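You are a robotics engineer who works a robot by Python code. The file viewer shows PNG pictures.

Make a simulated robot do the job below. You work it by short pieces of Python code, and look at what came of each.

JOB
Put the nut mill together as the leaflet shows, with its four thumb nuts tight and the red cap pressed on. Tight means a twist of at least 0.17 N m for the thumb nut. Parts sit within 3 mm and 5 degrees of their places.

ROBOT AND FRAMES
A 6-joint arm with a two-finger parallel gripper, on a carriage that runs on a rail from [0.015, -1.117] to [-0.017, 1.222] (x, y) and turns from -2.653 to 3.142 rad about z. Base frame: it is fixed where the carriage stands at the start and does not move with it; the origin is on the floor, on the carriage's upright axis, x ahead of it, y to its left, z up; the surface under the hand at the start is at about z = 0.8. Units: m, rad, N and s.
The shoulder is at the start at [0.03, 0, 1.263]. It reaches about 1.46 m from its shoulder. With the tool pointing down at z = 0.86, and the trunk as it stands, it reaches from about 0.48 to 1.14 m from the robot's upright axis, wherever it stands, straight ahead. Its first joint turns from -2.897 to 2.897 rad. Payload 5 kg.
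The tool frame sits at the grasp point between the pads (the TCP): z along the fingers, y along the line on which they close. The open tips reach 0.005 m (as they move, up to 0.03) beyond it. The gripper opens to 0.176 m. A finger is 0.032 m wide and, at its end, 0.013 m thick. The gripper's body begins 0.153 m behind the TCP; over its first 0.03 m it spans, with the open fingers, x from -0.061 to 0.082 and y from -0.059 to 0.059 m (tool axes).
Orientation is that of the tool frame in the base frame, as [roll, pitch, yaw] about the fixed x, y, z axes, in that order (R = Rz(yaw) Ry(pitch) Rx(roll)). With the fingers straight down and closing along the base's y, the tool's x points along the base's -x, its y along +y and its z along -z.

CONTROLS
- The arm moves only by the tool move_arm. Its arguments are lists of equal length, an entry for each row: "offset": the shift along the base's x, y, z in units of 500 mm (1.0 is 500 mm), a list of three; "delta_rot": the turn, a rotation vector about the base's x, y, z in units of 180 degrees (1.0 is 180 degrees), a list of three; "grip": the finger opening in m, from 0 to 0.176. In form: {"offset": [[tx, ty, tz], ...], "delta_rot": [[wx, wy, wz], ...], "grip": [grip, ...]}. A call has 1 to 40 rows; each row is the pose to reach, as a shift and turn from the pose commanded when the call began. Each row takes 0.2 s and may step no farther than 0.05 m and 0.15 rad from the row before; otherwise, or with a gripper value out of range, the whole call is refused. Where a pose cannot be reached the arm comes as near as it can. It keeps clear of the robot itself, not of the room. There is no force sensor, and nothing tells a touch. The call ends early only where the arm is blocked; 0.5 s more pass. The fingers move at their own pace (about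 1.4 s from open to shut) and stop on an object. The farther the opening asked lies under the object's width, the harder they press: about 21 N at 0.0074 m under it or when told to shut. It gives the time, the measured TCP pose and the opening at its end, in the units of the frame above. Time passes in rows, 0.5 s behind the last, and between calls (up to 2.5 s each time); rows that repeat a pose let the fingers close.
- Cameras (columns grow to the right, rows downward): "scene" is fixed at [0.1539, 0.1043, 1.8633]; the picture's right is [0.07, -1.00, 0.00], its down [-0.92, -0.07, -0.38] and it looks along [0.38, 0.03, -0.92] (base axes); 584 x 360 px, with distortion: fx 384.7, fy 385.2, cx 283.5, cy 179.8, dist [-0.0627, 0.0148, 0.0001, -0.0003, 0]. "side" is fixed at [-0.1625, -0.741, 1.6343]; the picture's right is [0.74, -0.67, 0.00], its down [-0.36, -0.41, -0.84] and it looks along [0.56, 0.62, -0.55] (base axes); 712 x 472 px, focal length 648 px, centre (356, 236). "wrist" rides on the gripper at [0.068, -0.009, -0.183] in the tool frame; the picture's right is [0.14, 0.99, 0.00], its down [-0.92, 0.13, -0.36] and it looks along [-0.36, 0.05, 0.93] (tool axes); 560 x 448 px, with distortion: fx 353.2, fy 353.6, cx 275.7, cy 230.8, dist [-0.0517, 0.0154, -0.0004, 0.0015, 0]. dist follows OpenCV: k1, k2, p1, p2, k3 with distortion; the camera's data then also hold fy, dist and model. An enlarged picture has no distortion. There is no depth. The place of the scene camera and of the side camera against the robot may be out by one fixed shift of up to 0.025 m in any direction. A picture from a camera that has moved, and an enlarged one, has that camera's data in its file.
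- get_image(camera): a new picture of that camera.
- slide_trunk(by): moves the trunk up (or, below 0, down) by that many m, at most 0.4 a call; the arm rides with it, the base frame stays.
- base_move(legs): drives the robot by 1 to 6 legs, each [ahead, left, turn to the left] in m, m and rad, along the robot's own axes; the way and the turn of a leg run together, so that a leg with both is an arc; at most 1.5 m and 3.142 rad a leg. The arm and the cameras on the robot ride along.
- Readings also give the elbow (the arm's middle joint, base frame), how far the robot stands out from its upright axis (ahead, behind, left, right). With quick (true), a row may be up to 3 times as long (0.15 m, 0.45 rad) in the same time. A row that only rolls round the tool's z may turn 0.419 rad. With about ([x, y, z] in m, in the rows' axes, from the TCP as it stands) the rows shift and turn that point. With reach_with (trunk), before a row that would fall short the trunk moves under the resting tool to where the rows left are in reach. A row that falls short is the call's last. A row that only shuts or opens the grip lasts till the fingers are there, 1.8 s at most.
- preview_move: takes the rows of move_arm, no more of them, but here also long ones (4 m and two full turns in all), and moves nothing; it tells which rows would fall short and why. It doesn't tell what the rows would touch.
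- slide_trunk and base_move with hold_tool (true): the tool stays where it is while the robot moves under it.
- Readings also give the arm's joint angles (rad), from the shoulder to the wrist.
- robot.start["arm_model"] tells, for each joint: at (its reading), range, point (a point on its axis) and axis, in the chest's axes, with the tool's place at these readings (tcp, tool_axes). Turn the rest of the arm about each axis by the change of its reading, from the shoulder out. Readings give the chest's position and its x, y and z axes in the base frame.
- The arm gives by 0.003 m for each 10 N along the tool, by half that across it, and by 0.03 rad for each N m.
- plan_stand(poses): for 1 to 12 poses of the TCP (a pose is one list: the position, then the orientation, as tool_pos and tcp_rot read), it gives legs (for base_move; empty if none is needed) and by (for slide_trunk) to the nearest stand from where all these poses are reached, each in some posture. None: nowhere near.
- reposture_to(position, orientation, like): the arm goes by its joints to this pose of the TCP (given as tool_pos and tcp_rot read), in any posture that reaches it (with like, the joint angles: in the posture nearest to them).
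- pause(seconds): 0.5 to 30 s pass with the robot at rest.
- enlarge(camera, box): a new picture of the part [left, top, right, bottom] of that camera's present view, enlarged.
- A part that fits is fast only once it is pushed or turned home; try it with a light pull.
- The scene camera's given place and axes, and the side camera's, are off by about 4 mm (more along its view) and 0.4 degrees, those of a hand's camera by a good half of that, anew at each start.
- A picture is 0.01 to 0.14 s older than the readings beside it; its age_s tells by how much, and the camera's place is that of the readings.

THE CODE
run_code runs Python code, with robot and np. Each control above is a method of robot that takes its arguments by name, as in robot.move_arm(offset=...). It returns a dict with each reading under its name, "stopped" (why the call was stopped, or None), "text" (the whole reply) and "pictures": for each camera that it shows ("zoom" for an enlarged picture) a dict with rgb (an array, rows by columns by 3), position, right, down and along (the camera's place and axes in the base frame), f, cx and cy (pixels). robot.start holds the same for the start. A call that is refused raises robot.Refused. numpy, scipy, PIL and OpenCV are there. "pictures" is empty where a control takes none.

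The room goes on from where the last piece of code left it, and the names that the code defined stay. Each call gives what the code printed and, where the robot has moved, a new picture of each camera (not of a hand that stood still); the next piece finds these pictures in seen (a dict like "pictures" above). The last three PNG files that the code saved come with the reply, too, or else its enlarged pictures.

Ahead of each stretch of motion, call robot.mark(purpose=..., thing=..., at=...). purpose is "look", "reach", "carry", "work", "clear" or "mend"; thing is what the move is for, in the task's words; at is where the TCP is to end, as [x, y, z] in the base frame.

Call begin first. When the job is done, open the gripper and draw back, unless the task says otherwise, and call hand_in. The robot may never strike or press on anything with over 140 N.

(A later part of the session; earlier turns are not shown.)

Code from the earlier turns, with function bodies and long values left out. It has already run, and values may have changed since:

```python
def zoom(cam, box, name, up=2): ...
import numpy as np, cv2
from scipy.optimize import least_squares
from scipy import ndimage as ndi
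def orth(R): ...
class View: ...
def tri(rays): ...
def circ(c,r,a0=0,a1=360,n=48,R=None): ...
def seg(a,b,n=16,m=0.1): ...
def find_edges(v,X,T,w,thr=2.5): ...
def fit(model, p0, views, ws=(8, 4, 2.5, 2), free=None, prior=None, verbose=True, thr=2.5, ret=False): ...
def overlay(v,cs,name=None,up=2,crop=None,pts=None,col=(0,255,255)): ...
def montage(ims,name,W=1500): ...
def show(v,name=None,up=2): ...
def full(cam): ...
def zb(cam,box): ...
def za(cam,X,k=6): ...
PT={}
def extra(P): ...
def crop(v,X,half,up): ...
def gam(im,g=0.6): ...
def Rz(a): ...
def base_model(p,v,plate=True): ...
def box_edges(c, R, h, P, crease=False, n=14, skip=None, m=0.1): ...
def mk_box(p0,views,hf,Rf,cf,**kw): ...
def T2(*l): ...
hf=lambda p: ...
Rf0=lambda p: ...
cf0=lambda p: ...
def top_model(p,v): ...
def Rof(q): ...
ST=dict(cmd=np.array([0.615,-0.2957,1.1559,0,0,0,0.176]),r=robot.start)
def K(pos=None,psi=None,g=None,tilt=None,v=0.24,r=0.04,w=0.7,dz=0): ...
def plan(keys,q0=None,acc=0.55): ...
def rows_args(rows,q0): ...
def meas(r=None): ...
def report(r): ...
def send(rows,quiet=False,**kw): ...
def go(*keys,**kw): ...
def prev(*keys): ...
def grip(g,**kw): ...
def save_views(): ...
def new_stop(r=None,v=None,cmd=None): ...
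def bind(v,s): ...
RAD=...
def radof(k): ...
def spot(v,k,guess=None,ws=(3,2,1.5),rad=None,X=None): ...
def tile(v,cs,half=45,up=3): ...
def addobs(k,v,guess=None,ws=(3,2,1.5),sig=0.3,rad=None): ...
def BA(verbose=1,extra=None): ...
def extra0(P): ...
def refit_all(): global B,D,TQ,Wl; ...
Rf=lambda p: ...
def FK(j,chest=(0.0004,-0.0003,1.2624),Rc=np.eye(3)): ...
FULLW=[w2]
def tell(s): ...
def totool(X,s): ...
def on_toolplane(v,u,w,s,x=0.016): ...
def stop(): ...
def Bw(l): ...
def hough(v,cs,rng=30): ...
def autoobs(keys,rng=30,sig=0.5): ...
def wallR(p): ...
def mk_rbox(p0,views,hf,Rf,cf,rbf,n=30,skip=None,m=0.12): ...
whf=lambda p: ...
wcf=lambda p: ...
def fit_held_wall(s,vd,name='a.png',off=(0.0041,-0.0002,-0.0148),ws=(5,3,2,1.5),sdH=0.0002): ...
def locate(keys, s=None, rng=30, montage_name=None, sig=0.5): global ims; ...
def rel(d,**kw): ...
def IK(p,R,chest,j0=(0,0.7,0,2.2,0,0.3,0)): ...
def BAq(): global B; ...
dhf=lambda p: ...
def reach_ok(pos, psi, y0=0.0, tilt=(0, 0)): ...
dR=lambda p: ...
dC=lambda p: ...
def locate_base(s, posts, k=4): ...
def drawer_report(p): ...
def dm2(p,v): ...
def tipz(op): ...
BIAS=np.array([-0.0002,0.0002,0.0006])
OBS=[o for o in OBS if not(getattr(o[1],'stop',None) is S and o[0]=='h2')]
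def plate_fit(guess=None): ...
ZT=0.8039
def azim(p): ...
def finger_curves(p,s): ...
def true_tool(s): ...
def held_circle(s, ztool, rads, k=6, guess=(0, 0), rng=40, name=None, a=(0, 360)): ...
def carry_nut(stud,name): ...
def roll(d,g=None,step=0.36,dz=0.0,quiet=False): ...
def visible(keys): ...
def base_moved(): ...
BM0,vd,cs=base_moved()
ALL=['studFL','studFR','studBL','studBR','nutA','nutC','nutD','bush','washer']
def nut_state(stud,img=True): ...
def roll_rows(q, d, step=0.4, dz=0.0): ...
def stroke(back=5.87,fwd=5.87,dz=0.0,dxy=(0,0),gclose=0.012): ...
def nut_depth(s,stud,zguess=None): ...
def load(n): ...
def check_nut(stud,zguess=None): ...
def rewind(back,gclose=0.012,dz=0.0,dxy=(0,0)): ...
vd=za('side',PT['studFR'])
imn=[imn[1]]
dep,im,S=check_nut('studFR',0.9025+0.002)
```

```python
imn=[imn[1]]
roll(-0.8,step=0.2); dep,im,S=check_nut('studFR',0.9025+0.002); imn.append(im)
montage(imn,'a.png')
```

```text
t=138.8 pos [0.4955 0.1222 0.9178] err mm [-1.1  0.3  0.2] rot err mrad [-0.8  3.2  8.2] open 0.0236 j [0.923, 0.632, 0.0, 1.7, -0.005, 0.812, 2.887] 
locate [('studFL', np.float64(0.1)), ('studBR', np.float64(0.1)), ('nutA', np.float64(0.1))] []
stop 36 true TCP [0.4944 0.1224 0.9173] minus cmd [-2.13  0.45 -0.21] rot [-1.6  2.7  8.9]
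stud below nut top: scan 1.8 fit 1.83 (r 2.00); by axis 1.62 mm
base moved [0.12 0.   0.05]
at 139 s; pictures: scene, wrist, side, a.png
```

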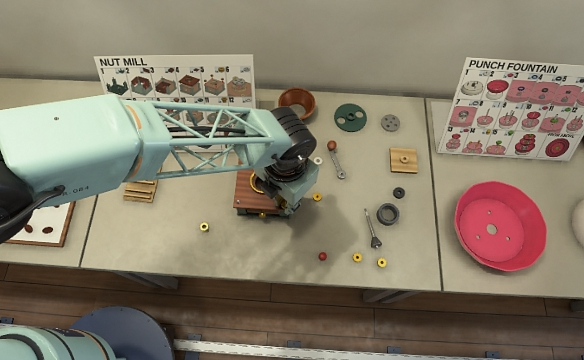

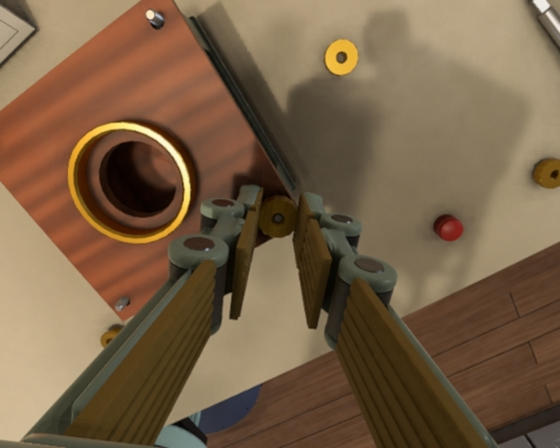

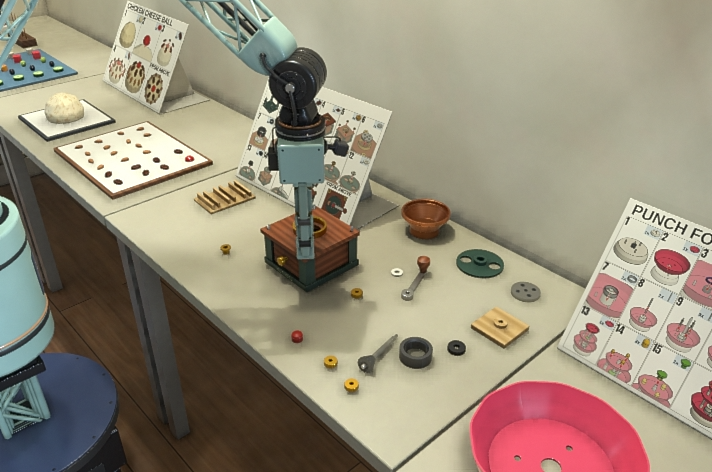

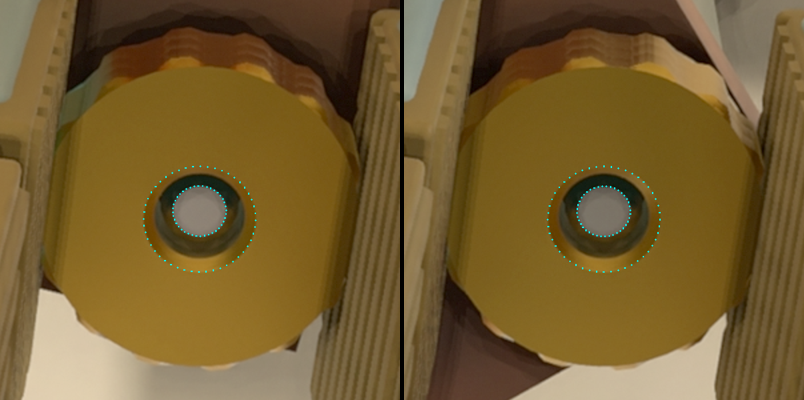

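```python
def knurl(v,s,stud,zt):
    # phase of the 14 ribs in the world, from the rim's far and near outline
    X=PT[stud]; m1=lambda p,v:[circ([p['x'],p['y'],zt],p['r0'],n=48)]
    p=fit(m1,dict(x=X[0],y=X[1],r0=0.00418),[v],ws=(5,3,2,1.5),verbose=False,thr=1.0)
    pT,RT=true_tool(s); a0=np.arctan2(RT[1,0],RT[0,0]); th=a0+np.radians(np.arange(-50,50,0.5)); im=v.sm()
    rs=np.arange(0.0108,0.0135,0.00003); out=[]
    for t in th:
        q=v.proj(np.stack([p['x']+rs*np.cos(t),p['y']+rs*np.sin(t),0*rs+zt-0.0092],-1))
        pr=np.stack([ndi.map_coordinates(im[...,c],[q[:,1]-.5,q[:,0]-.5],order=1) for c in range(3)],-1); y=pr[:,1]-pr[:,2]*0.6
        g=ndi.gaussian_filter1d(y,2,order=1); out.append(rs[np.argmin(g)])
    out=np.array(out); A=np.stack([np.cos(14*th),np.sin(14*th),np.ones_like(th),np.cos(th),np.sin(th)],-1)
    c=least_squares(lambda c:(A@c-out)*1e4,np.linalg.lstsq(A,out,rcond=None)[0],loss='cauchy',x_scale=1e-4).x
    ph=np.degrees(np.arctan2(c[1],c[0]))/14
    return round(ph%(360/14),1),round((ph-np.degrees(a0))%(360/14),1),round(np.hypot(c[0],c[1])*1000,2)
def check_nut(stud,zguess=None):
    S=stop(); S['loaded']=True; locate(visible([k for k in ALL if k!=stud]))
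    dep,im,v=nut_depth(S,stud,zguess)
    bm,vd,cs=base_moved(); print('base moved',np.round(bm-BM0,2),'knurl (world, tool, amp)',knurl(v,S,stud,PT[stud][2]+dep))
    return dep,im.resize((400,400)),S
dep,im,v=nut_depth(S,'studFR',0.9045); print(knurl(v,S,'studFR',0.9025+dep))
imn=[imn[1]]
roll(-0.07); dep,im,S=check_nut('studFR',0.9025+0.002); imn.append(im)
montage(imn,'a.png')
```

```text
stud below nut top: scan 1.8 fit 1.83 (r 2.00); by axis 1.62 mm
(np.float64(2.9), np.float64(15.1), np.float64(0.26))
t=139.4 pos [0.4956 0.1222 0.9178] err mm [-1.   0.3  0.2] rot err mrad [-2.   3.2 10.2] open 0.0236 j [0.923, 0.632, 0.0, 1.698, -0.005, 0.812, 2.953] 
locate [('studBR', np.float64(0.2)), ('nutA', np.float64(0.3))] []
stop 37 true TCP [0.4944 0.1226 0.9172] minus cmd [-2.1   0.64 -0.39] rot [-1.   2.2 12.6]
stud below nut top: scan 1.8 fit 1.84 (r 2.00); by axis 1.88 mm
base moved [0.13 0.   0.08] knurl (world, tool, amp) (np.float64(25.4), np.float64(15.7), np.float64(0.25))
at 139 s; pictures: scene, wrist, side, a.png
```

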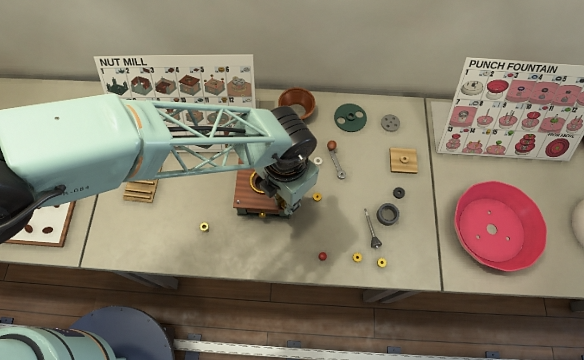

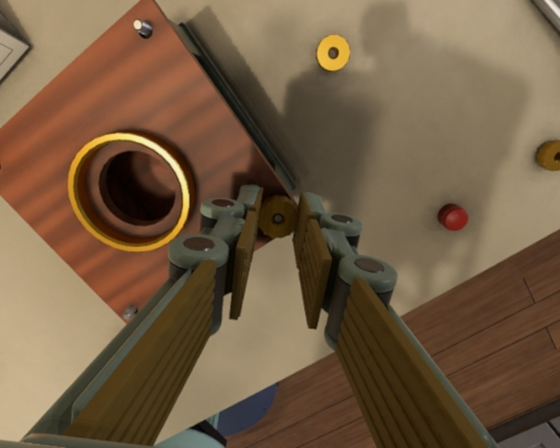

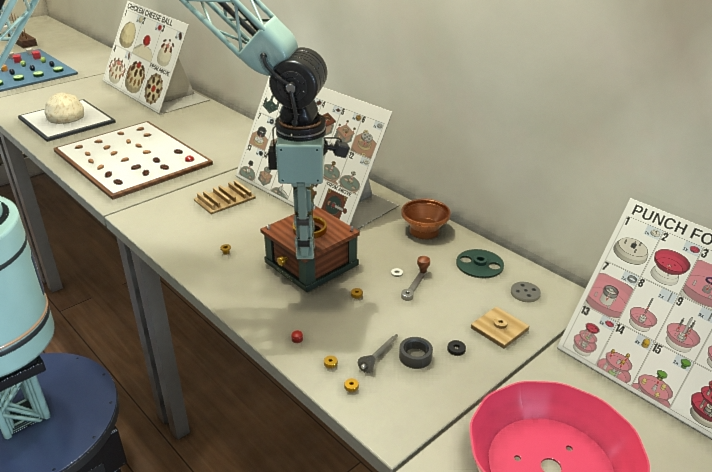

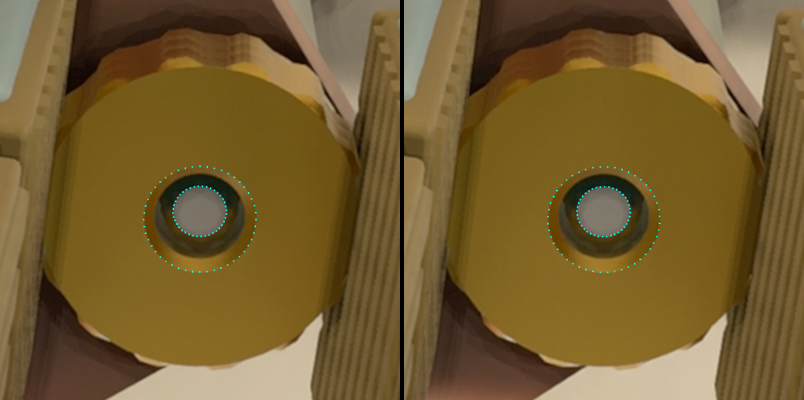

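```python
ALL=[k for k in ALL if k!='studFR']
def reach_nut(k,name,lift=0.958):
    gp=np.array([PT[k][0],PT[k][1],ZT+0.026])
    robot.mark(purpose='clear',thing='thumb nut',at=(ST['cmd'][:3]+[0,0,0.04]).tolist())
    grip(0.036,quiet=True)
    robot.mark(purpose='reach',thing=name,at=gp.tolist())
    p0=ST['cmd'][3]; ps=azim(gp)-0.15
    go(K(dz=lift-ST['cmd'][2],psi=p0+0.3,r=0.02),K([gp[0],gp[1],lift-0.01],psi=ps-0.55,g=0.042,r=0.03),K(gp+[0,0,0.025]-BIAS,psi=ps,r=0.005),K(gp+[0,0,0.014]-BIAS,v=0.04))
    S=stop(); locate(list(set(visible(ALL)+[k])))
    o=totool(PT[k],S); print('nut in tool',np.round(o*1000,2)); return S,o
BIAS=np.array([-0.0008,0.0002,0.0006])
S,o=reach_nut('nutC','second thumb nut')
show(za('side',PT['studFR']),'a.png',up=1)
```

```text
t=145.0 pos [ 0.3879 -0.0819  0.8446] err mm [1.  0.6 1.3] rot err mrad [-2.1 -3.3 -1.3] open 0.0411 j [1.155, 0.853, 0.0, 1.396, 0.0, 0.887, 0.12] 
locate [('nutC', np.float64(0.0))] []
stop 38 true TCP [ 0.3862 -0.0818  0.8444] minus cmd [-0.68  0.74  1.12] rot [-2.1 -2.7 -1.6]
nut in tool [-0.4  -0.32 27.72]
at 145 s; pictures: scene, wrist, side, a.png
```

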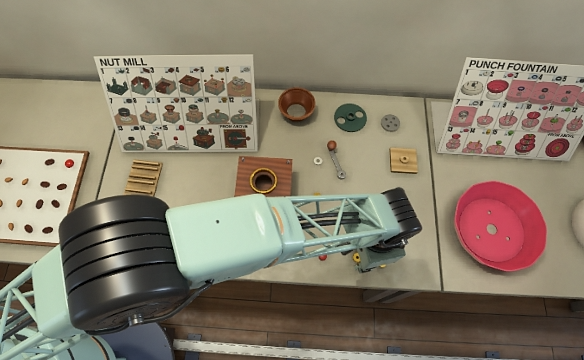

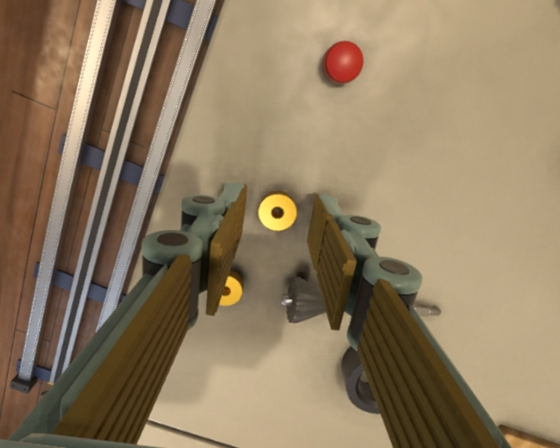

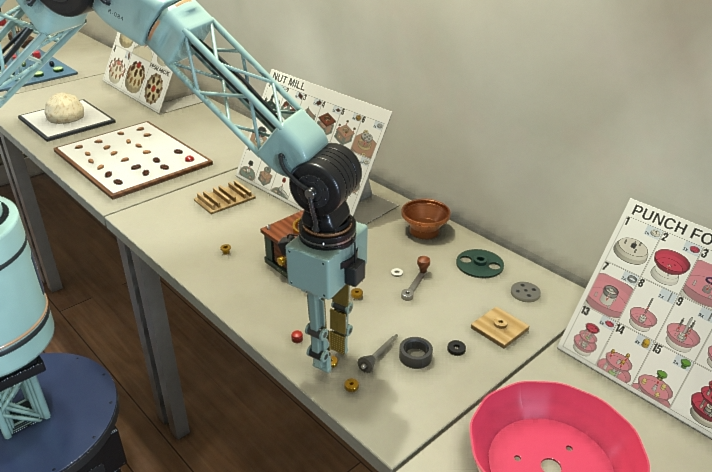

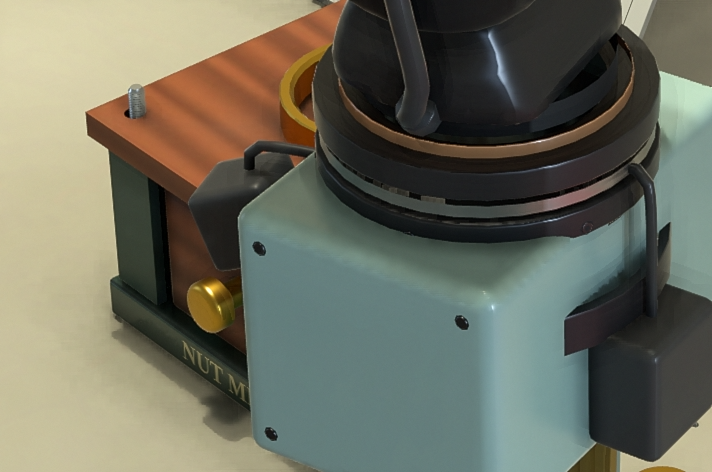

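```python
def grab_nut(S,o,k):
    pT,RT=true_tool(S); c=RT@[o[0]*0.7,o[1]*0.7,0]
    go(rel([c[0],c[1],ZT+0.0258-pT[2]],g=0.034,v=0.05),quiet=True); grip(0.012)
    ALL.remove(k)
def carry_nut(stud,name):
    X=PT[stud]; tgt=np.array([X[0],X[1],X[2]+0.0285])-BIAS
    robot.mark(purpose='carry',thing=name,at=[X[0],X[1],0.92])
    p0=ST['cmd'][3]; ps=azim(X)+2.93
    go(K(dz=0.958-ST['cmd'][2],psi=p0+0.5,r=0.04),K([tgt[0],tgt[1],0.958],psi=ps-0.2,r=0.018),K(tgt+[0,0,0.006],psi=ps,v=0.06,r=0.002),K(tgt,v=0.015))
    S=stop(); S['loaded']=True; locate(visible([k for k in ALL if k!=stud]))
    p,im=held_circle(S,0.0121,[0.00415,0.0119]); pT,RT=true_tool(S)
    e=pT+RT@[p['x'],p['y'],0.0251]-X; print('nut bottom - stud top',np.round(e*1000,2)); im.save('a.png'); return S,e
grab_nut(S,o,'nutC')
S,e=carry_nut('studBL','second thumb nut')
```

```text
t=146.7 pos [ 0.3877 -0.0819  0.8289] err mm [0.9 1.  0.3] rot err mrad [-2.7 -1.4 -1.3] open 0.0248 j [1.155, 0.866, 0.0, 1.405, 0.0, 0.867, 0.122] 
t=153.1 pos [0.6189 0.2492 0.9308] err mm [0.  0.7 0.4] rot err mrad [-0.7  4.1 -1.8] open 0.0248 j [0.698, 0.609, 0.0, 1.709, -0.005, 0.826, -2.946] 
locate [('studBR', np.float64(0.1)), ('nutA', np.float64(0.1))] []
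stop 39 true TCP [0.6179 0.2495 0.9305] minus cmd [-1.04  0.99  0.1 ] rot [-1.2  3.6 -2.3]
held {'x': -0.73, 'y': -0.15, 'r0': 4.18, 'r1': 11.87}
nut bottom - stud top [-0.67  1.42  2.9 ]
at 153 s; pictures: scene, wrist, side, a.png
```

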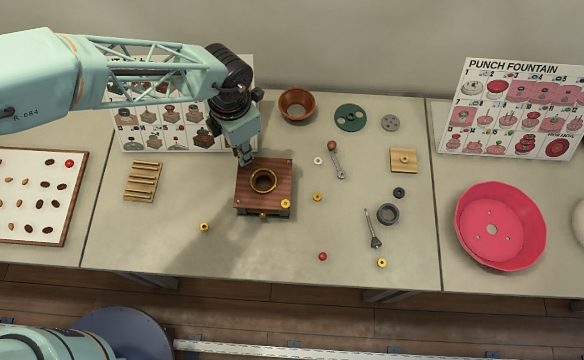

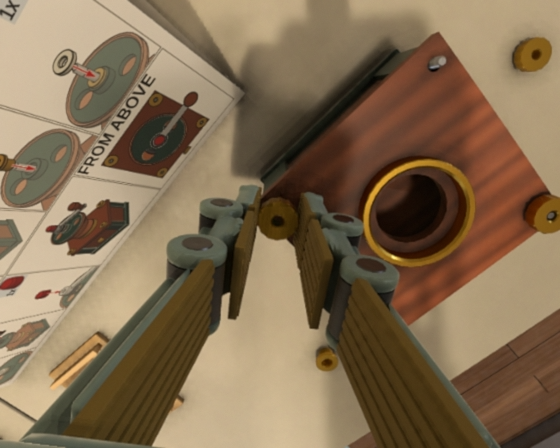

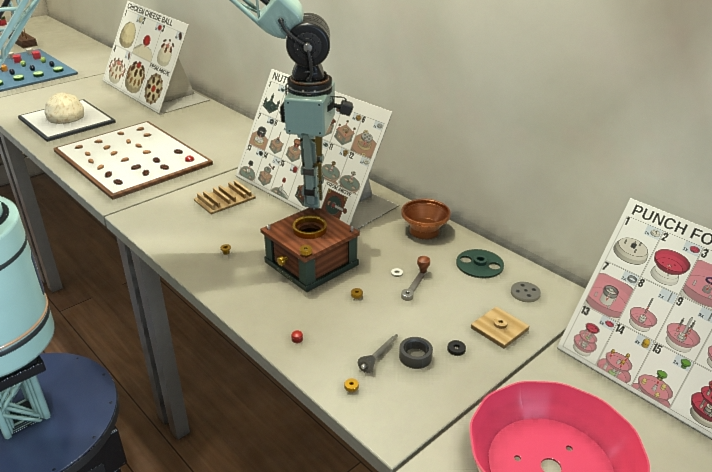

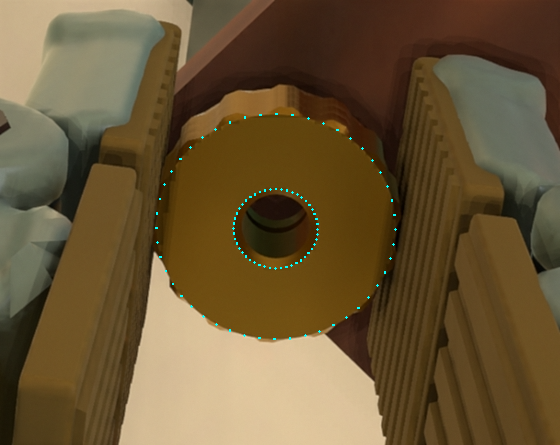

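```python
def set_nut(S,e,stud,name):
    c=np.array([-e[0]*0.7,-e[1]*0.7,0]); down=e[2]+0.0070+0.0022
    go(rel(c+[0,0,-0.0012],v=0.015,r=0.001),rel(c+[0,0,-down],v=0.018))
    dep,im,S=check_nut(stud,PT[stud][2]+0.006); im.save('a.png'); return dep,S
dep,S=set_nut(S,e,'studBL','second thumb nut')
if dep<0.0065:
    robot.mark(purpose='work',thing='second thumb nut (screw it down)',at=[PT['studBL'][0],PT['studBL'][1],0.917])
    send(roll_rows(ST['cmd'].copy(),-5.89))
    dep,im,S=check_nut('studBL',0.9025+0.005); im.save('a.png')
```

```text
t=154.3 pos [0.6194 0.2477 0.9199] err mm [0.  0.2 1.6] rot err mrad [-2.3  2.8 -1.8] open 0.0248 j [0.7, 0.621, 0.0, 1.712, -0.003, 0.808, -2.948] 
locate [('studBR', np.float64(0.1)), ('nutA', np.float64(0.1))] []
stop 40 true TCP [0.6185 0.2481 0.9205] minus cmd [-0.85  0.52  2.17] rot [-0.5  2.6 -2.5]
stud below nut top: scan 6.0 fit 5.85 (r 1.97); by axis 6.33 mm
base moved [-0.01  0.    1.24] knurl (world, tool, amp) (np.float64(3.9), np.float64(3.6), np.float64(0.26))
t=158.7 pos [0.6186 0.2495 0.9191] err mm [-0.8  2.   0.8] rot err mrad [-0.8  6.1  0. ] open 0.0231 j [0.698, 0.623, 0.0, 1.714, -0.005, 0.808, 2.943] 
locate [('studBR', np.float64(0.1)), ('nutA', np.float64(0.0)), ('washer', np.float64(0.1))] []
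stop 41 true TCP [0.6178 0.249  0.9191] minus cmd [-1.58  1.45  0.72] rot [0.4 5.9 0.2]
stud below nut top: scan 5.0 fit 5.05 (r 1.98); by axis 5.11 mm
base moved [0.04 0.01 0.95] knurl (world, tool, amp) (np.float64(16.0), np.float64(18.7), np.float64(0.26))
at 159 s; pictures: scene, wrist, side, a.png
```

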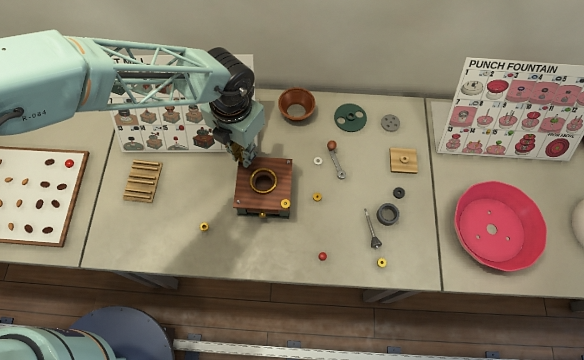

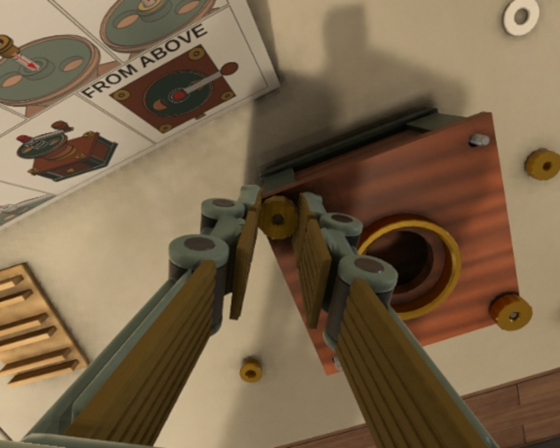

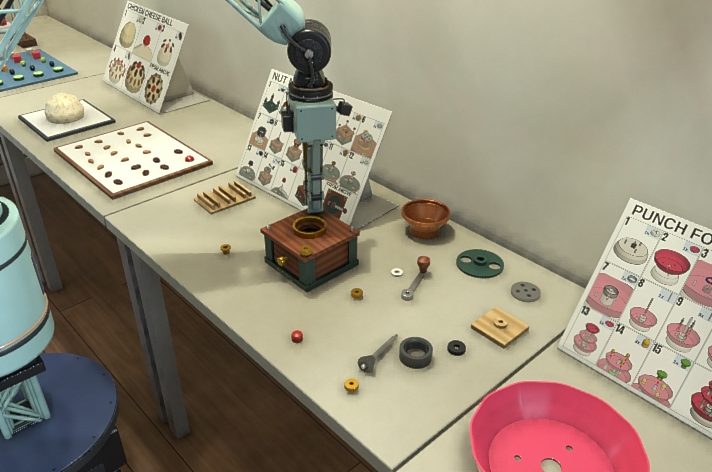

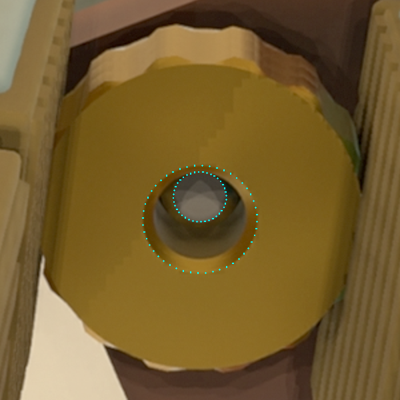

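```python
TURN=7*np.pi/4
def run_down(stud,dep,n=3):
    imn=[]
    for i in range(n):
        dz=(0.9177-0.0003-ST['cmd'][2]) if i==0 else 0.0
        stroke(back=TURN,fwd=TURN,dz=dz); dep,im,S=check_nut(stud,PT[stud][2]+dep-0.000875); imn.append(im)
    montage(imn,'a.png'); return dep,S
dep,S=run_down('studBL',dep)
```

```text
t=168.3 pos [0.6204 0.2477 0.9192] err mm [1.  0.2 1.8] rot err mrad [ 2.3 -1.2 -3. ] open 0.0231 j [0.7, 0.623, 0.0, 1.714, 0.002, 0.805, 2.937] 
locate [('studBR', np.float64(0.1)), ('nutA', np.float64(0.0)), ('washer', np.float64(0.1))] []
stop 42 true TCP [0.6192 0.2481 0.918 ] minus cmd [-0.12  0.59  0.6 ] rot [ 1.8 -0.9 -3.7]
stud below nut top: scan 4.2 fit 4.19 (r 1.99); by axis 4.31 mm
base moved [ 0.02 -0.08  0.54] knurl (world, tool, amp) (np.float64(9.3), np.float64(12.2), np.float64(0.26))
t=178.1 pos [0.6201 0.2479 0.919 ] err mm [0.7 0.4 1.6] rot err mrad [-1.5 -1.5  1. ] open 0.0231 j [0.7, 0.623, 0.0, 1.717, 0.0, 0.799, 2.936] 
locate [('studBR', np.float64(0.1)), ('nutA', np.float64(0.0)), ('washer', np.float64(0.1))] []
stop 43 true TCP [0.619  0.2483 0.9177] minus cmd [-0.35  0.76  0.3 ] rot [-1.1 -1.8  0.6]
stud below nut top: scan 3.2 fit 3.28 (r 1.99); by axis 3.29 mm
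base moved [ 0.03 -0.07  0.44] knurl (world, tool, amp) (np.float64(2.9), np.float64(5.6), np.float64(0.27))
t=188.1 pos [0.6192 0.2477 0.9197] err mm [-0.2  0.2  2.3] rot err mrad [ 3.7  1.4 -2. ] open 0.0231 j [0.7, 0.623, 0.0, 1.712, 0.002, 0.808, 2.937] 
locate [('studBR', np.float64(0.1)), ('nutA', np.float64(0.0)), ('washer', np.float64(0.2))] []
stop 44 true TCP [0.619  0.2482 0.9191] minus cmd [-0.33  0.67  1.75] rot [ 2.6  0.  -2.6]
stud below nut top: scan 2.4 fit 2.42 (r 2.00); by axis 2.50 mm
base moved [ 0.05 -0.05  0.37] knurl (world, tool, amp) (np.float64(22.4), np.float64(25.3), np.float64(0.25))
at 188 s; pictures: scene, wrist, side, a.png
```

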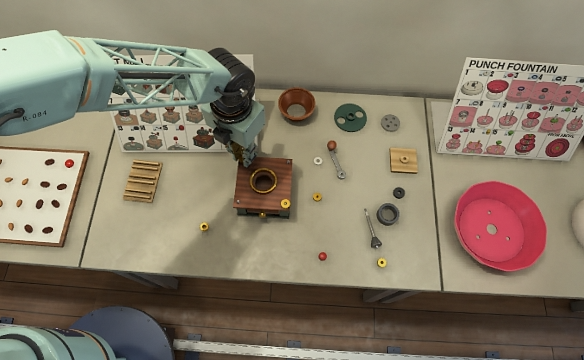

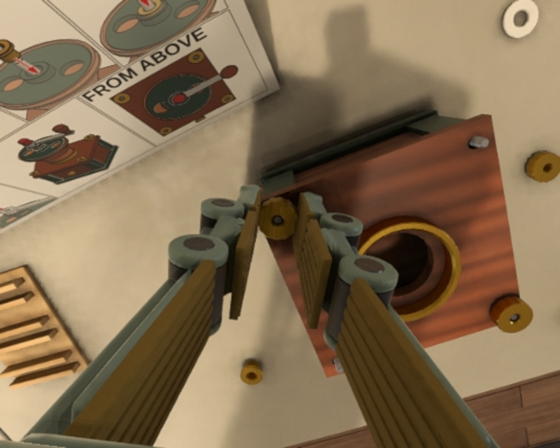

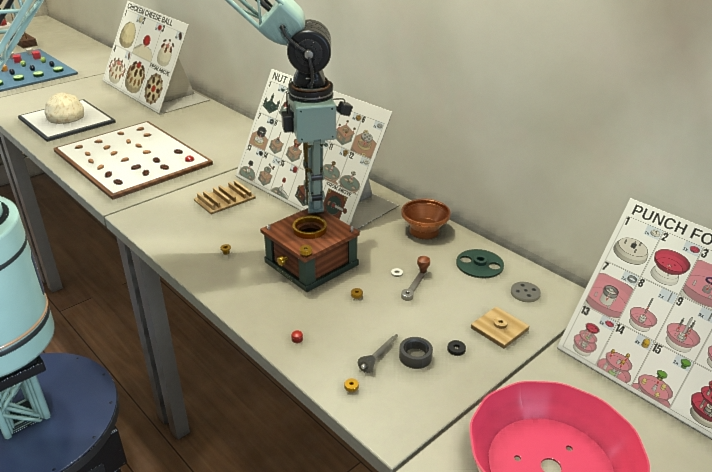

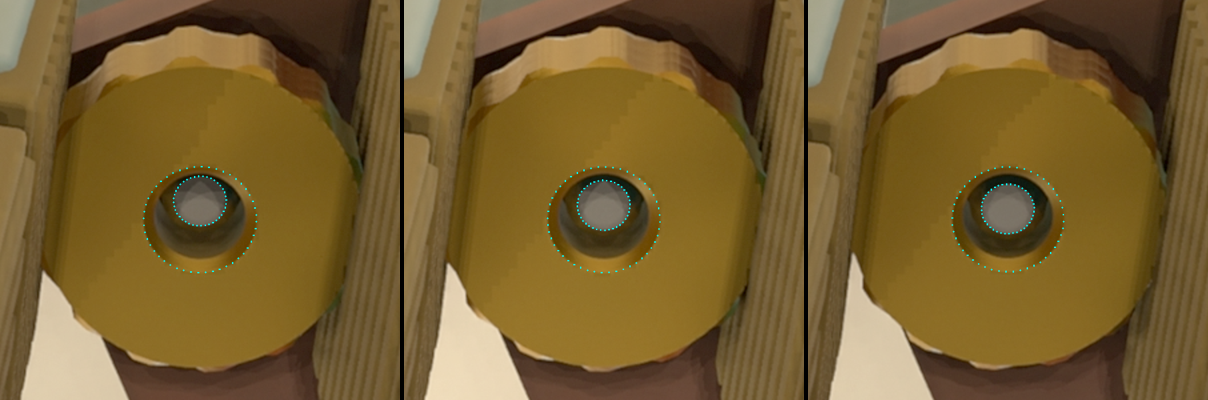

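```python
def last_stroke(stud,dep):
    fwd=min(TURN,3.57+(dep-0.00221)*2*np.pi/0.001)
    q=ST['cmd'].copy(); q[6]=0.034; rows=[q.copy()]
    rr=roll_rows(q,TURN); rows+=list(rr); q=rr[-1].copy(); q[6]=0.012; rows.append(q.copy())
    slow=[0.3,0.25,0.2,0.2,0.15,0.1]; n=int(np.ceil((fwd-sum(slow)-0.14)/0.4)); t=np.cumsum([0.14]+[(fwd-sum(slow)-0.14)/n]*n+slow)
    rr=np.tile(q,(len(t),1)); rr[:,3]-=t; rows+=list(rr); print('forward',fwd,len(rows)); send(np.array(rows))
    dep,im,S=check_nut(stud,PT[stud][2]+0.0019); im.save('a.png'); return dep,S
dep,S=last_stroke('studBL',dep)
```

```text
forward 4.862817490985017 33
t=197.6 pos [0.6189 0.249  0.9192] err mm [-0.5  1.5  1.8] rot err mrad [2.4 1.4 3. ] open 0.0234 j [0.7, 0.623, 0.0, 1.716, 0.0, 0.805, 2.3] 
locate [('studBR', np.float64(0.3)), ('nutA', np.float64(0.1)), ('washer', np.float64(0.2))] []
stop 45 true TCP [0.6187 0.2486 0.9174] minus cmd [-0.65  1.11 -0.01] rot [0.7 0.8 2.7]
stud below nut top: scan 1.8 fit 1.90 (r 2.00); by axis 1.69 mm
base moved [ 0.03 -0.08  0.31] knurl (world, tool, amp) (np.float64(3.9), np.float64(21.5), np.float64(0.26))
at 198 s; pictures: scene, wrist, side, a.png
```

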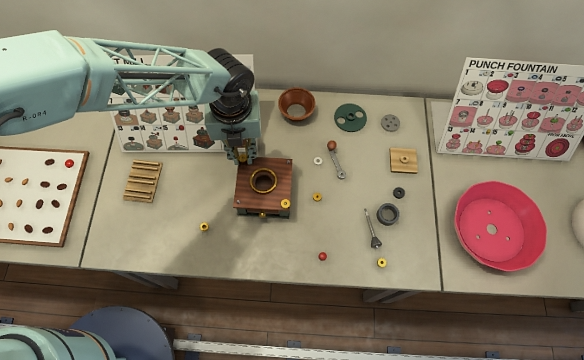

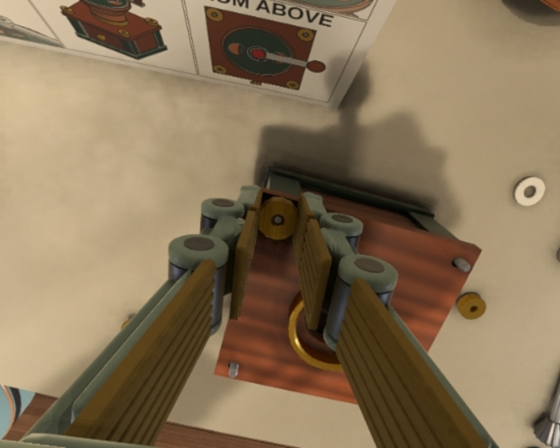

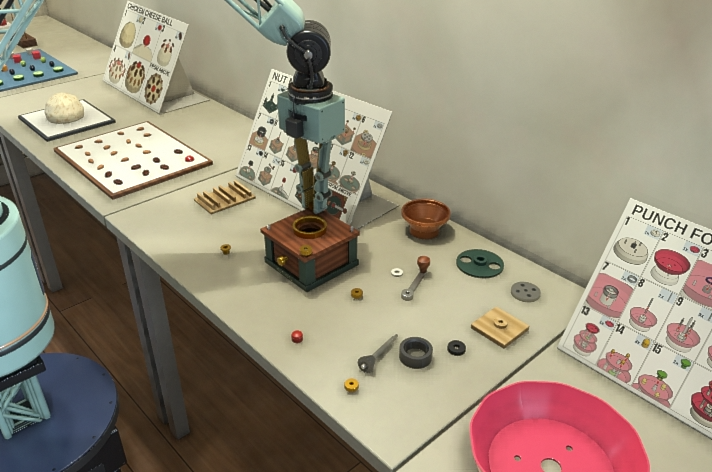

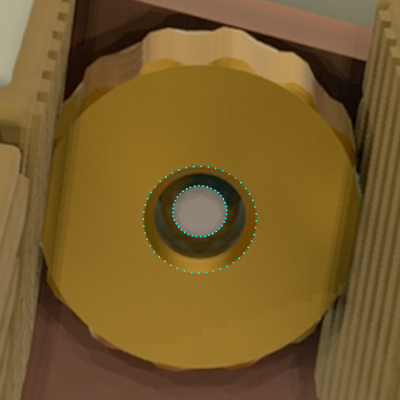

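```python
roll(-0.3,step=0.12); dep,im,S=check_nut('studBL',0.9025+0.0019); im.save('a.png')
```

```text
t=198.8 pos [0.6197 0.2477 0.9176] err mm [0.3 0.2 0.2] rot err mrad [-0.9  4.2  6. ] open 0.0243 j [0.698, 0.625, 0.0, 1.716, -0.005, 0.803, 2.601] 
locate [('studBR', np.float64(0.1)), ('nutA', np.float64(0.0)), ('washer', np.float64(0.1))] []
stop 46 true TCP [0.6187 0.2486 0.917 ] minus cmd [-0.64  1.1  -0.35] rot [-1.1  3.1  4.4]
stud below nut top: scan 1.8 fit 1.89 (r 2.00); by axis 1.61 mm
base moved [ 0.06 -0.03  0.39] knurl (world, tool, amp) (np.float64(21.5), np.float64(4.7), np.float64(0.26))
at 199 s; pictures: scene, wrist, side, a.png
```

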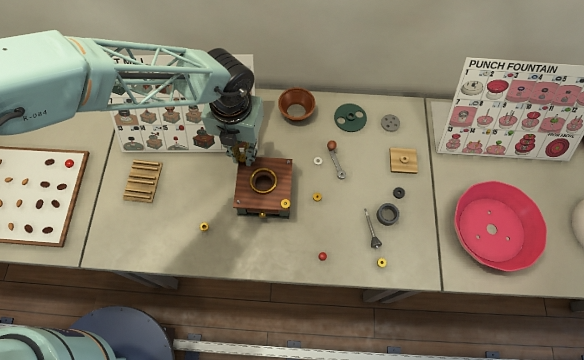

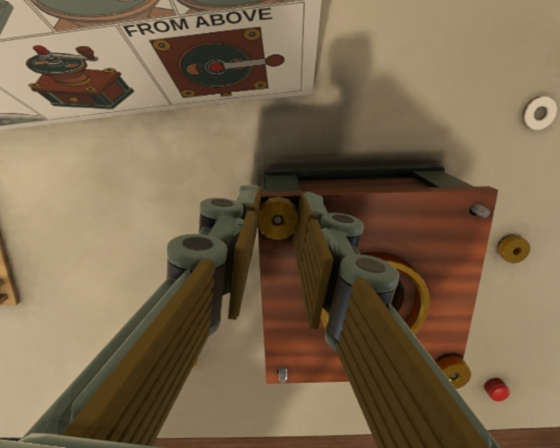

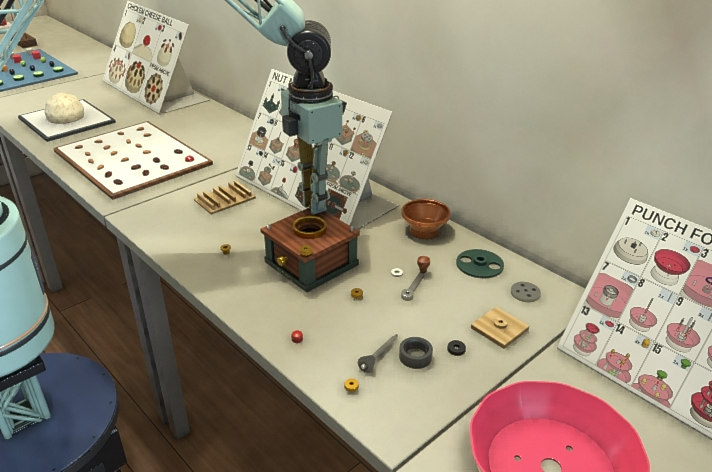

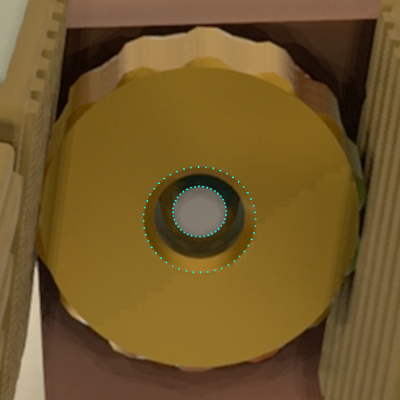

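```python
ALL.remove('studBL')
S,o=reach_nut('nutA','third thumb nut')
if np.abs(o[:2]).max()<0.003:
    grab_nut(S,o,'nutA')
    ALL+=['sieve','block','spacer','lid']; RAD.update(sieve=0.0042,block=0.0046,lid=0.0083,spacer=0.0055)
    S,e=carry_nut('studBR','third thumb nut')
```

```text
t=203.8 pos [0.556  0.0333 0.8445] err mm [ 1.7 -0.6  1.2] rot err mrad [ 0.9 -3.6  3.1] open 0.0405 j [0.932, 0.831, 0.0, 1.445, 0.005, 0.864, 0.119] 
locate [('nutA', np.float64(0.0))] []
stop 47 true TCP [0.5542 0.0345 0.8446] minus cmd [-0.09  0.6   1.33] rot [ 1.5 -3.3  2. ]
nut in tool [ 0.01 -0.92 27.93]
t=205.3 pos [0.5541 0.0342 0.8298] err mm [0.4 0.6 1.4] rot err mrad [ 0.9 -3.6  3.1] open 0.0248 j [0.934, 0.846, 0.0, 1.452, 0.005, 0.841, 0.119] 
t=211.1 pos [0.6225 0.1243 0.9313] err mm [2.  0.7 0.8] rot err mrad [ 3.3  4.  -2.5] open 0.0248 j [0.808, 0.724, 0.0, 1.468, -0.002, 0.955, -2.95] 
locate [('washer', np.float64(0.0))] []
stop 48 true TCP [0.6199 0.1242 0.9315] minus cmd [-0.68  0.64  1.02] rot [ 2.9  4.6 -2.8]
held {'x': -0.25, 'y': -0.06, 'r0': 4.16, 'r1': 11.88}
nut bottom - stud top [-0.08  0.75  3.82]
at 211 s; pictures: scene, wrist, side, a.png
```

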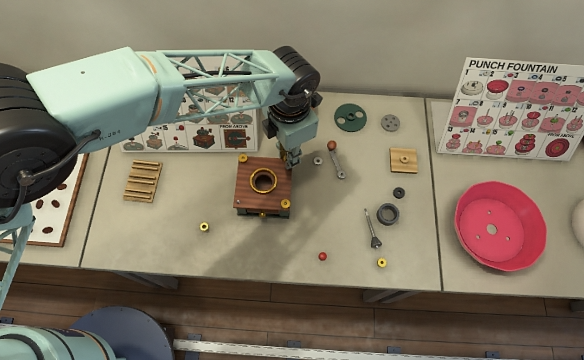

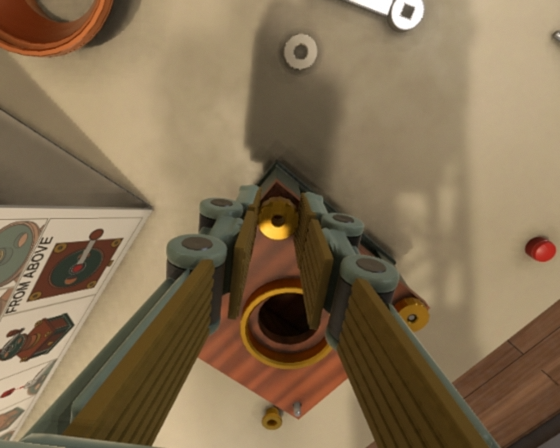

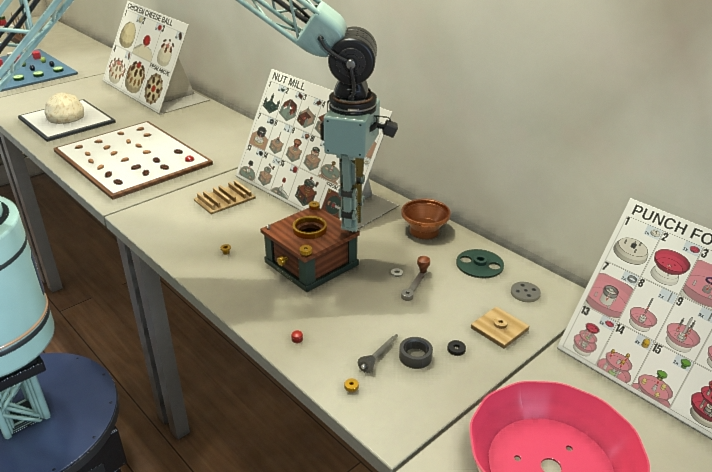

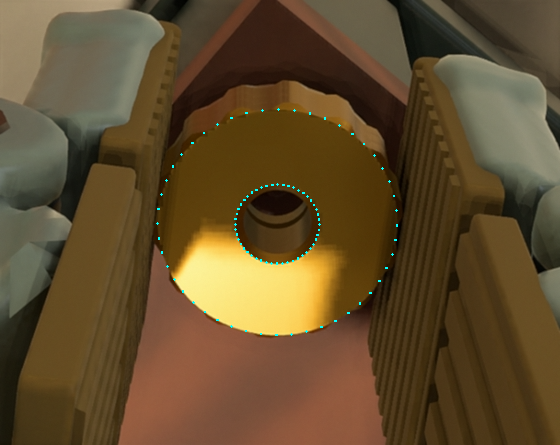

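```python
PT['nutFR']=PT['studFR']+[0,0,0.0019]; PT['nutBL']=PT['studBL']+[0,0,0.0019]; ALL+=['nutFR','nutBL']
def visible(keys):
    v=FULLW[0]; out=[]; op=ST['r']['opening']*1000
    for k in keys:
        u,w=v.proj(PT[k])
        if not(12<u<548 and 12<w<436): continue
        c=283-0.07*(w-200); d=abs(u-c)
        if w>175 and d<(62+0.5*(w-170)+op-23) and not (w>345 and d<(45+0.5*(w-345))): continue
        out.append(k)
    return out
print(visible(ALL)); OBS=[o for o in OBS if getattr(o[1],'stop',None) is not S]
locate(['washer','nutFR','studFL','bush'],montage_name='a.png')
p,im=held_circle(S,0.0121,[0.00415,0.0119]); pT,RT=true_tool(S); e=pT+RT@[p['x'],p['y'],0.0251]-PT['studBR']; print(np.round(e*1000,2))
```

```text
['studFL', 'bush', 'washer']
locate [('washer', np.float64(0.1)), ('nutFR', np.float64(0.2)), ('studFL', np.float64(0.2)), ('bush', np.float64(0.4))] []
stop 48 true TCP [0.6196 0.1242 0.9306] minus cmd [-0.91  0.62  0.1 ] rot [ 2.2  2.8 -2.8]
held {'x': -0.25, 'y': -0.06, 'r0': 4.16, 'r1': 11.88}
[-0.26  0.72  2.9 ]
at 211 s; pictures: a.png
```

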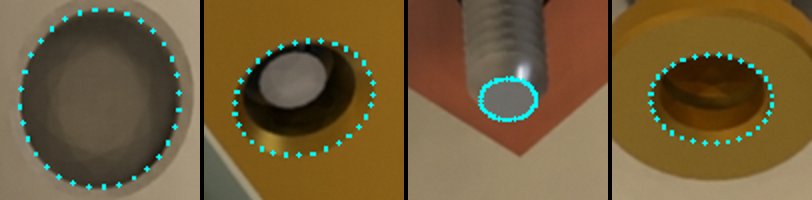

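```python
def screw(stud,name,S,e):
    dep,S=set_nut(S,e,stud,name)
    assert dep<0.0065
    robot.mark(purpose='work',thing=name+' (screw it down)',at=[PT[stud][0],PT[stud][1],0.917])
    send(roll_rows(ST['cmd'].copy(),-5.89))
    dep,im,S=check_nut(stud,PT[stud][2]+0.005)
    assert dep<0.0054
    return dep,S
dep,S=screw('studBR','third thumb nut',S,e)
print('opening',ST['r']['opening'])
if ST['r']['opening']<0.0235: dep,S=run_down('studBR',dep)
```

```text
t=212.0 pos [0.6217 0.1223 0.9205] err mm [ 1.  -0.8  2.1] rot err mrad [ 1.7  3.  -2.5] open 0.0248 j [0.808, 0.733, 0.0, 1.475, -0.002, 0.937, -2.95] 
locate [('studFL', np.float64(0.5)), ('bush', np.float64(0.5)), ('washer', np.float64(0.0))] []
stop 49 true TCP [0.6199 0.1231 0.9204] minus cmd [-0.79  0.04  1.99] rot [ 0.4  1.9 -3.5]
stud below nut top: scan 5.8 fit 5.75 (r 1.98); by axis 5.94 mm
base moved [ 0.03 -0.14 -0.02] knurl (world, tool, amp) (np.float64(21.8), np.float64(2.0), np.float64(0.26))
t=216.5 pos [0.6199 0.123  0.919 ] err mm [-0.8 -0.1  0.6] rot err mrad [-1.9  0.1  4.3] open 0.0232 j [0.808, 0.731, 0.0, 1.482, -0.002, 0.927, 2.932] 
locate [('studFL', np.float64(0.4)), ('washer', np.float64(0.1)), ('nutBL', np.float64(0.4))] []
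stop 50 true TCP [0.6194 0.1236 0.9191] minus cmd [-1.28  0.52  0.75] rot [-2.  -1.4  5.6]
stud below nut top: scan 5.0 fit 5.03 (r 1.99); by axis 5.21 mm
base moved [ 0.   -0.19 -0.68] knurl (world, tool, amp) (np.float64(9.6), np.float64(18.2), np.float64(0.26))
opening 0.0232
t=225.9 pos [0.6214 0.1224 0.9177] err mm [ 0.7 -0.7  0.3] rot err mrad [ 0.1  1.2 -2.6] open 0.0231 j [0.808, 0.733, 0.0, 1.482, -0.002, 0.927, 2.943] 
locate [('studFL', np.float64(0.3)), ('washer', np.float64(0.2)), ('nutBL', np.float64(0.5))] []
stop 51 true TCP [0.6196 0.1236 0.9172] minus cmd [-1.11  0.48 -0.17] rot [-1.4 -0.2 -3.8]
stud below nut top: scan 4.2 fit 4.04 (r 1.97); by axis 4.42 mm
base moved [ 0.   -0.21 -1.32] knurl (world, tool, amp) (np.float64(3.2), np.float64(12.3), np.float64(0.26))
t=235.3 pos [0.6201 0.1226 0.9179] err mm [-0.6 -0.5  0.5] rot err mrad [1.5 5.  0.4] open 0.0233 j [0.808, 0.735, 0.0, 1.477, -0.003, 0.932, 2.941] 
locate [('studFL', np.float64(0.3)), ('washer', np.float64(0.1)), ('nutBL', np.float64(0.4))] []
stop 52 true TCP [0.6197 0.1235 0.9178] minus cmd [-1.03  0.44  0.45] rot [ 0.1  2.6 -2.4]
stud below nut top: scan 3.2 fit 3.20 (r 1.97); by axis 3.54 mm
base moved [ 0.02 -0.16 -1.05] knurl (world, tool, amp) (np.float64(22.2), np.float64(5.5), np.float64(0.25))
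t=245.4 pos [0.6199 0.1226 0.9176] err mm [-0.8 -0.5  0.2] rot err mrad [2.7 6.7 0.4] open 0.0233 j [0.808, 0.737, 0.0, 1.475, -0.002, 0.935, 2.939] 
locate [('studFL', np.float64(0.3)), ('washer', np.float64(0.1)), ('nutBL', np.float64(0.4))] []
stop 53 true TCP [0.6196 0.1236 0.9175] minus cmd [-1.13  0.5   0.13] rot [ 1.7  5.  -1.1]
stud below nut top: scan 2.4 fit 2.38 (r 1.99); by axis 2.74 mm
base moved [-0.01 -0.21 -1.48] knurl (world, tool, amp) (np.float64(16.0), np.float64(25.0), np.float64(0.26))
at 245 s; pictures: scene, wrist, side, a.png
```

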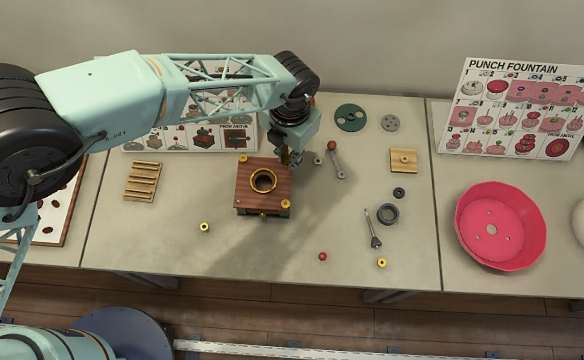

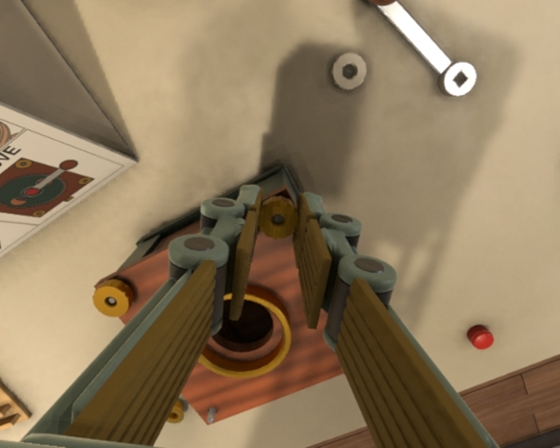

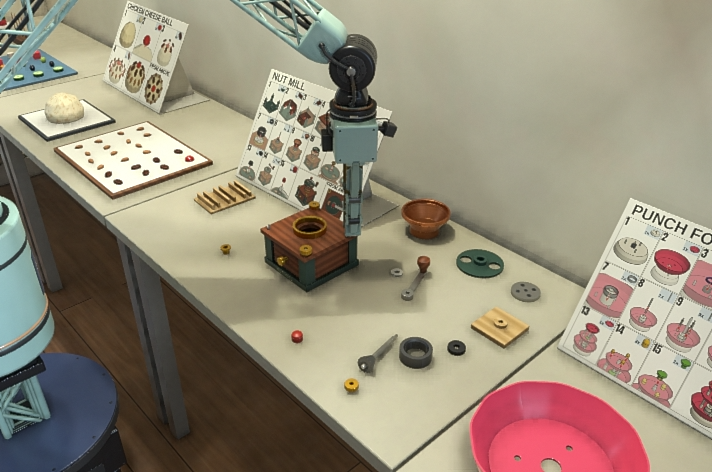

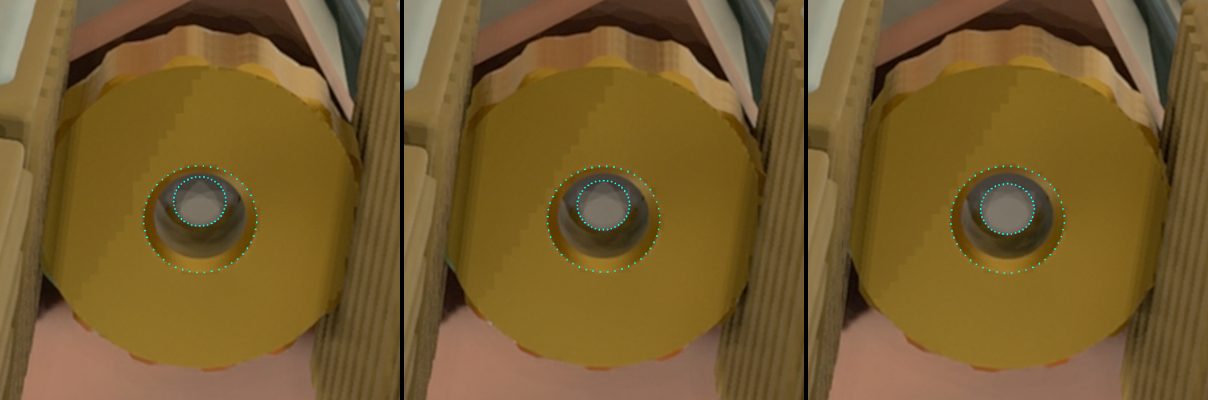

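```python
dep,S=last_stroke('studBR',0.00246)
```

```text
forward 5.140796326794895 34
t=255.0 pos [0.6205 0.1238 0.9192] err mm [-0.2  0.7  1.8] rot err mrad [0.9 6.  2.4] open 0.0242 j [0.808, 0.735, 0.0, 1.475, -0.005, 0.937, 2.581] 
locate [('washer', np.float64(0.4)), ('nutFR', np.float64(0.7)), ('nutBL', np.float64(0.4))] ['bush:wr r=6.14 q=9.00 X']
stop 54 true TCP [0.6194 0.1235 0.919 ] minus cmd [-1.29  0.46  1.59] rot [1.1 4.9 2.7]
stud below nut top: scan 1.8 fit 1.84 (r 1.99); by axis 2.46 mm
base moved [-0.02 -0.23 -1.52] knurl (world, tool, amp) (np.float64(13.6), np.float64(1.9), np.float64(0.26))
at 255 s; pictures: scene, wrist, side, a.png
```

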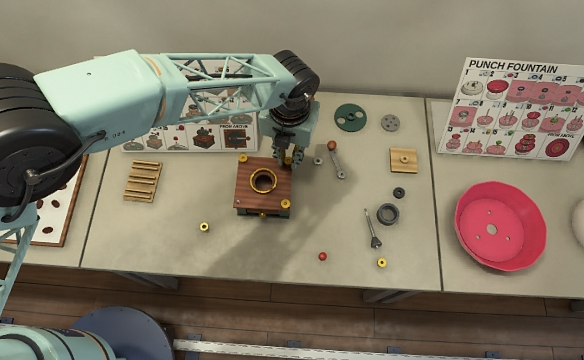

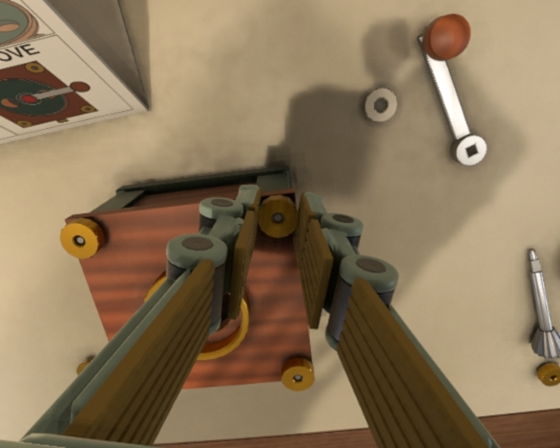

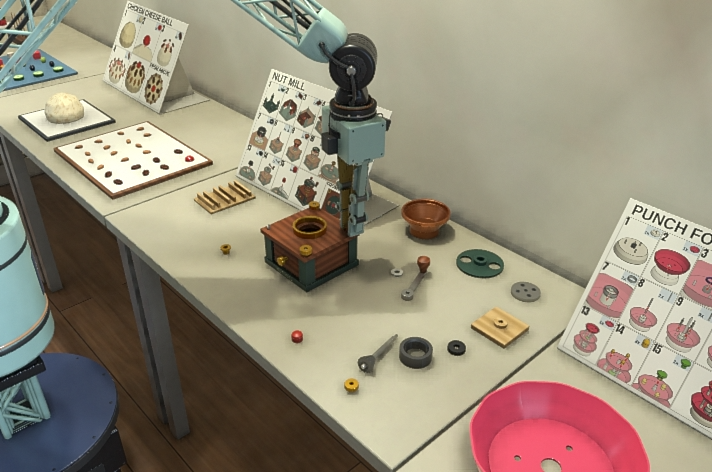

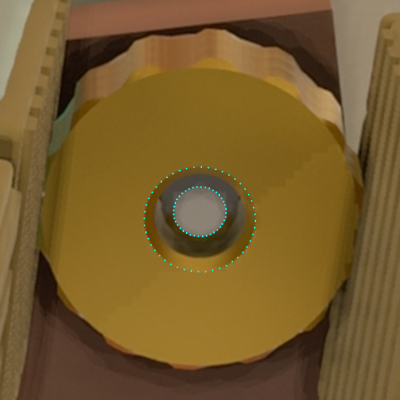

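```python
sp_s=za('scene',[0.46,-0.125,0.815]); sp_d=za('side',[0.45,-0.13,0.815])
show(sp_s,'a.png',up=3); show(sp_d,'b.png',up=2)
```

```text
at 255 s; pictures: a.png, b.png
```

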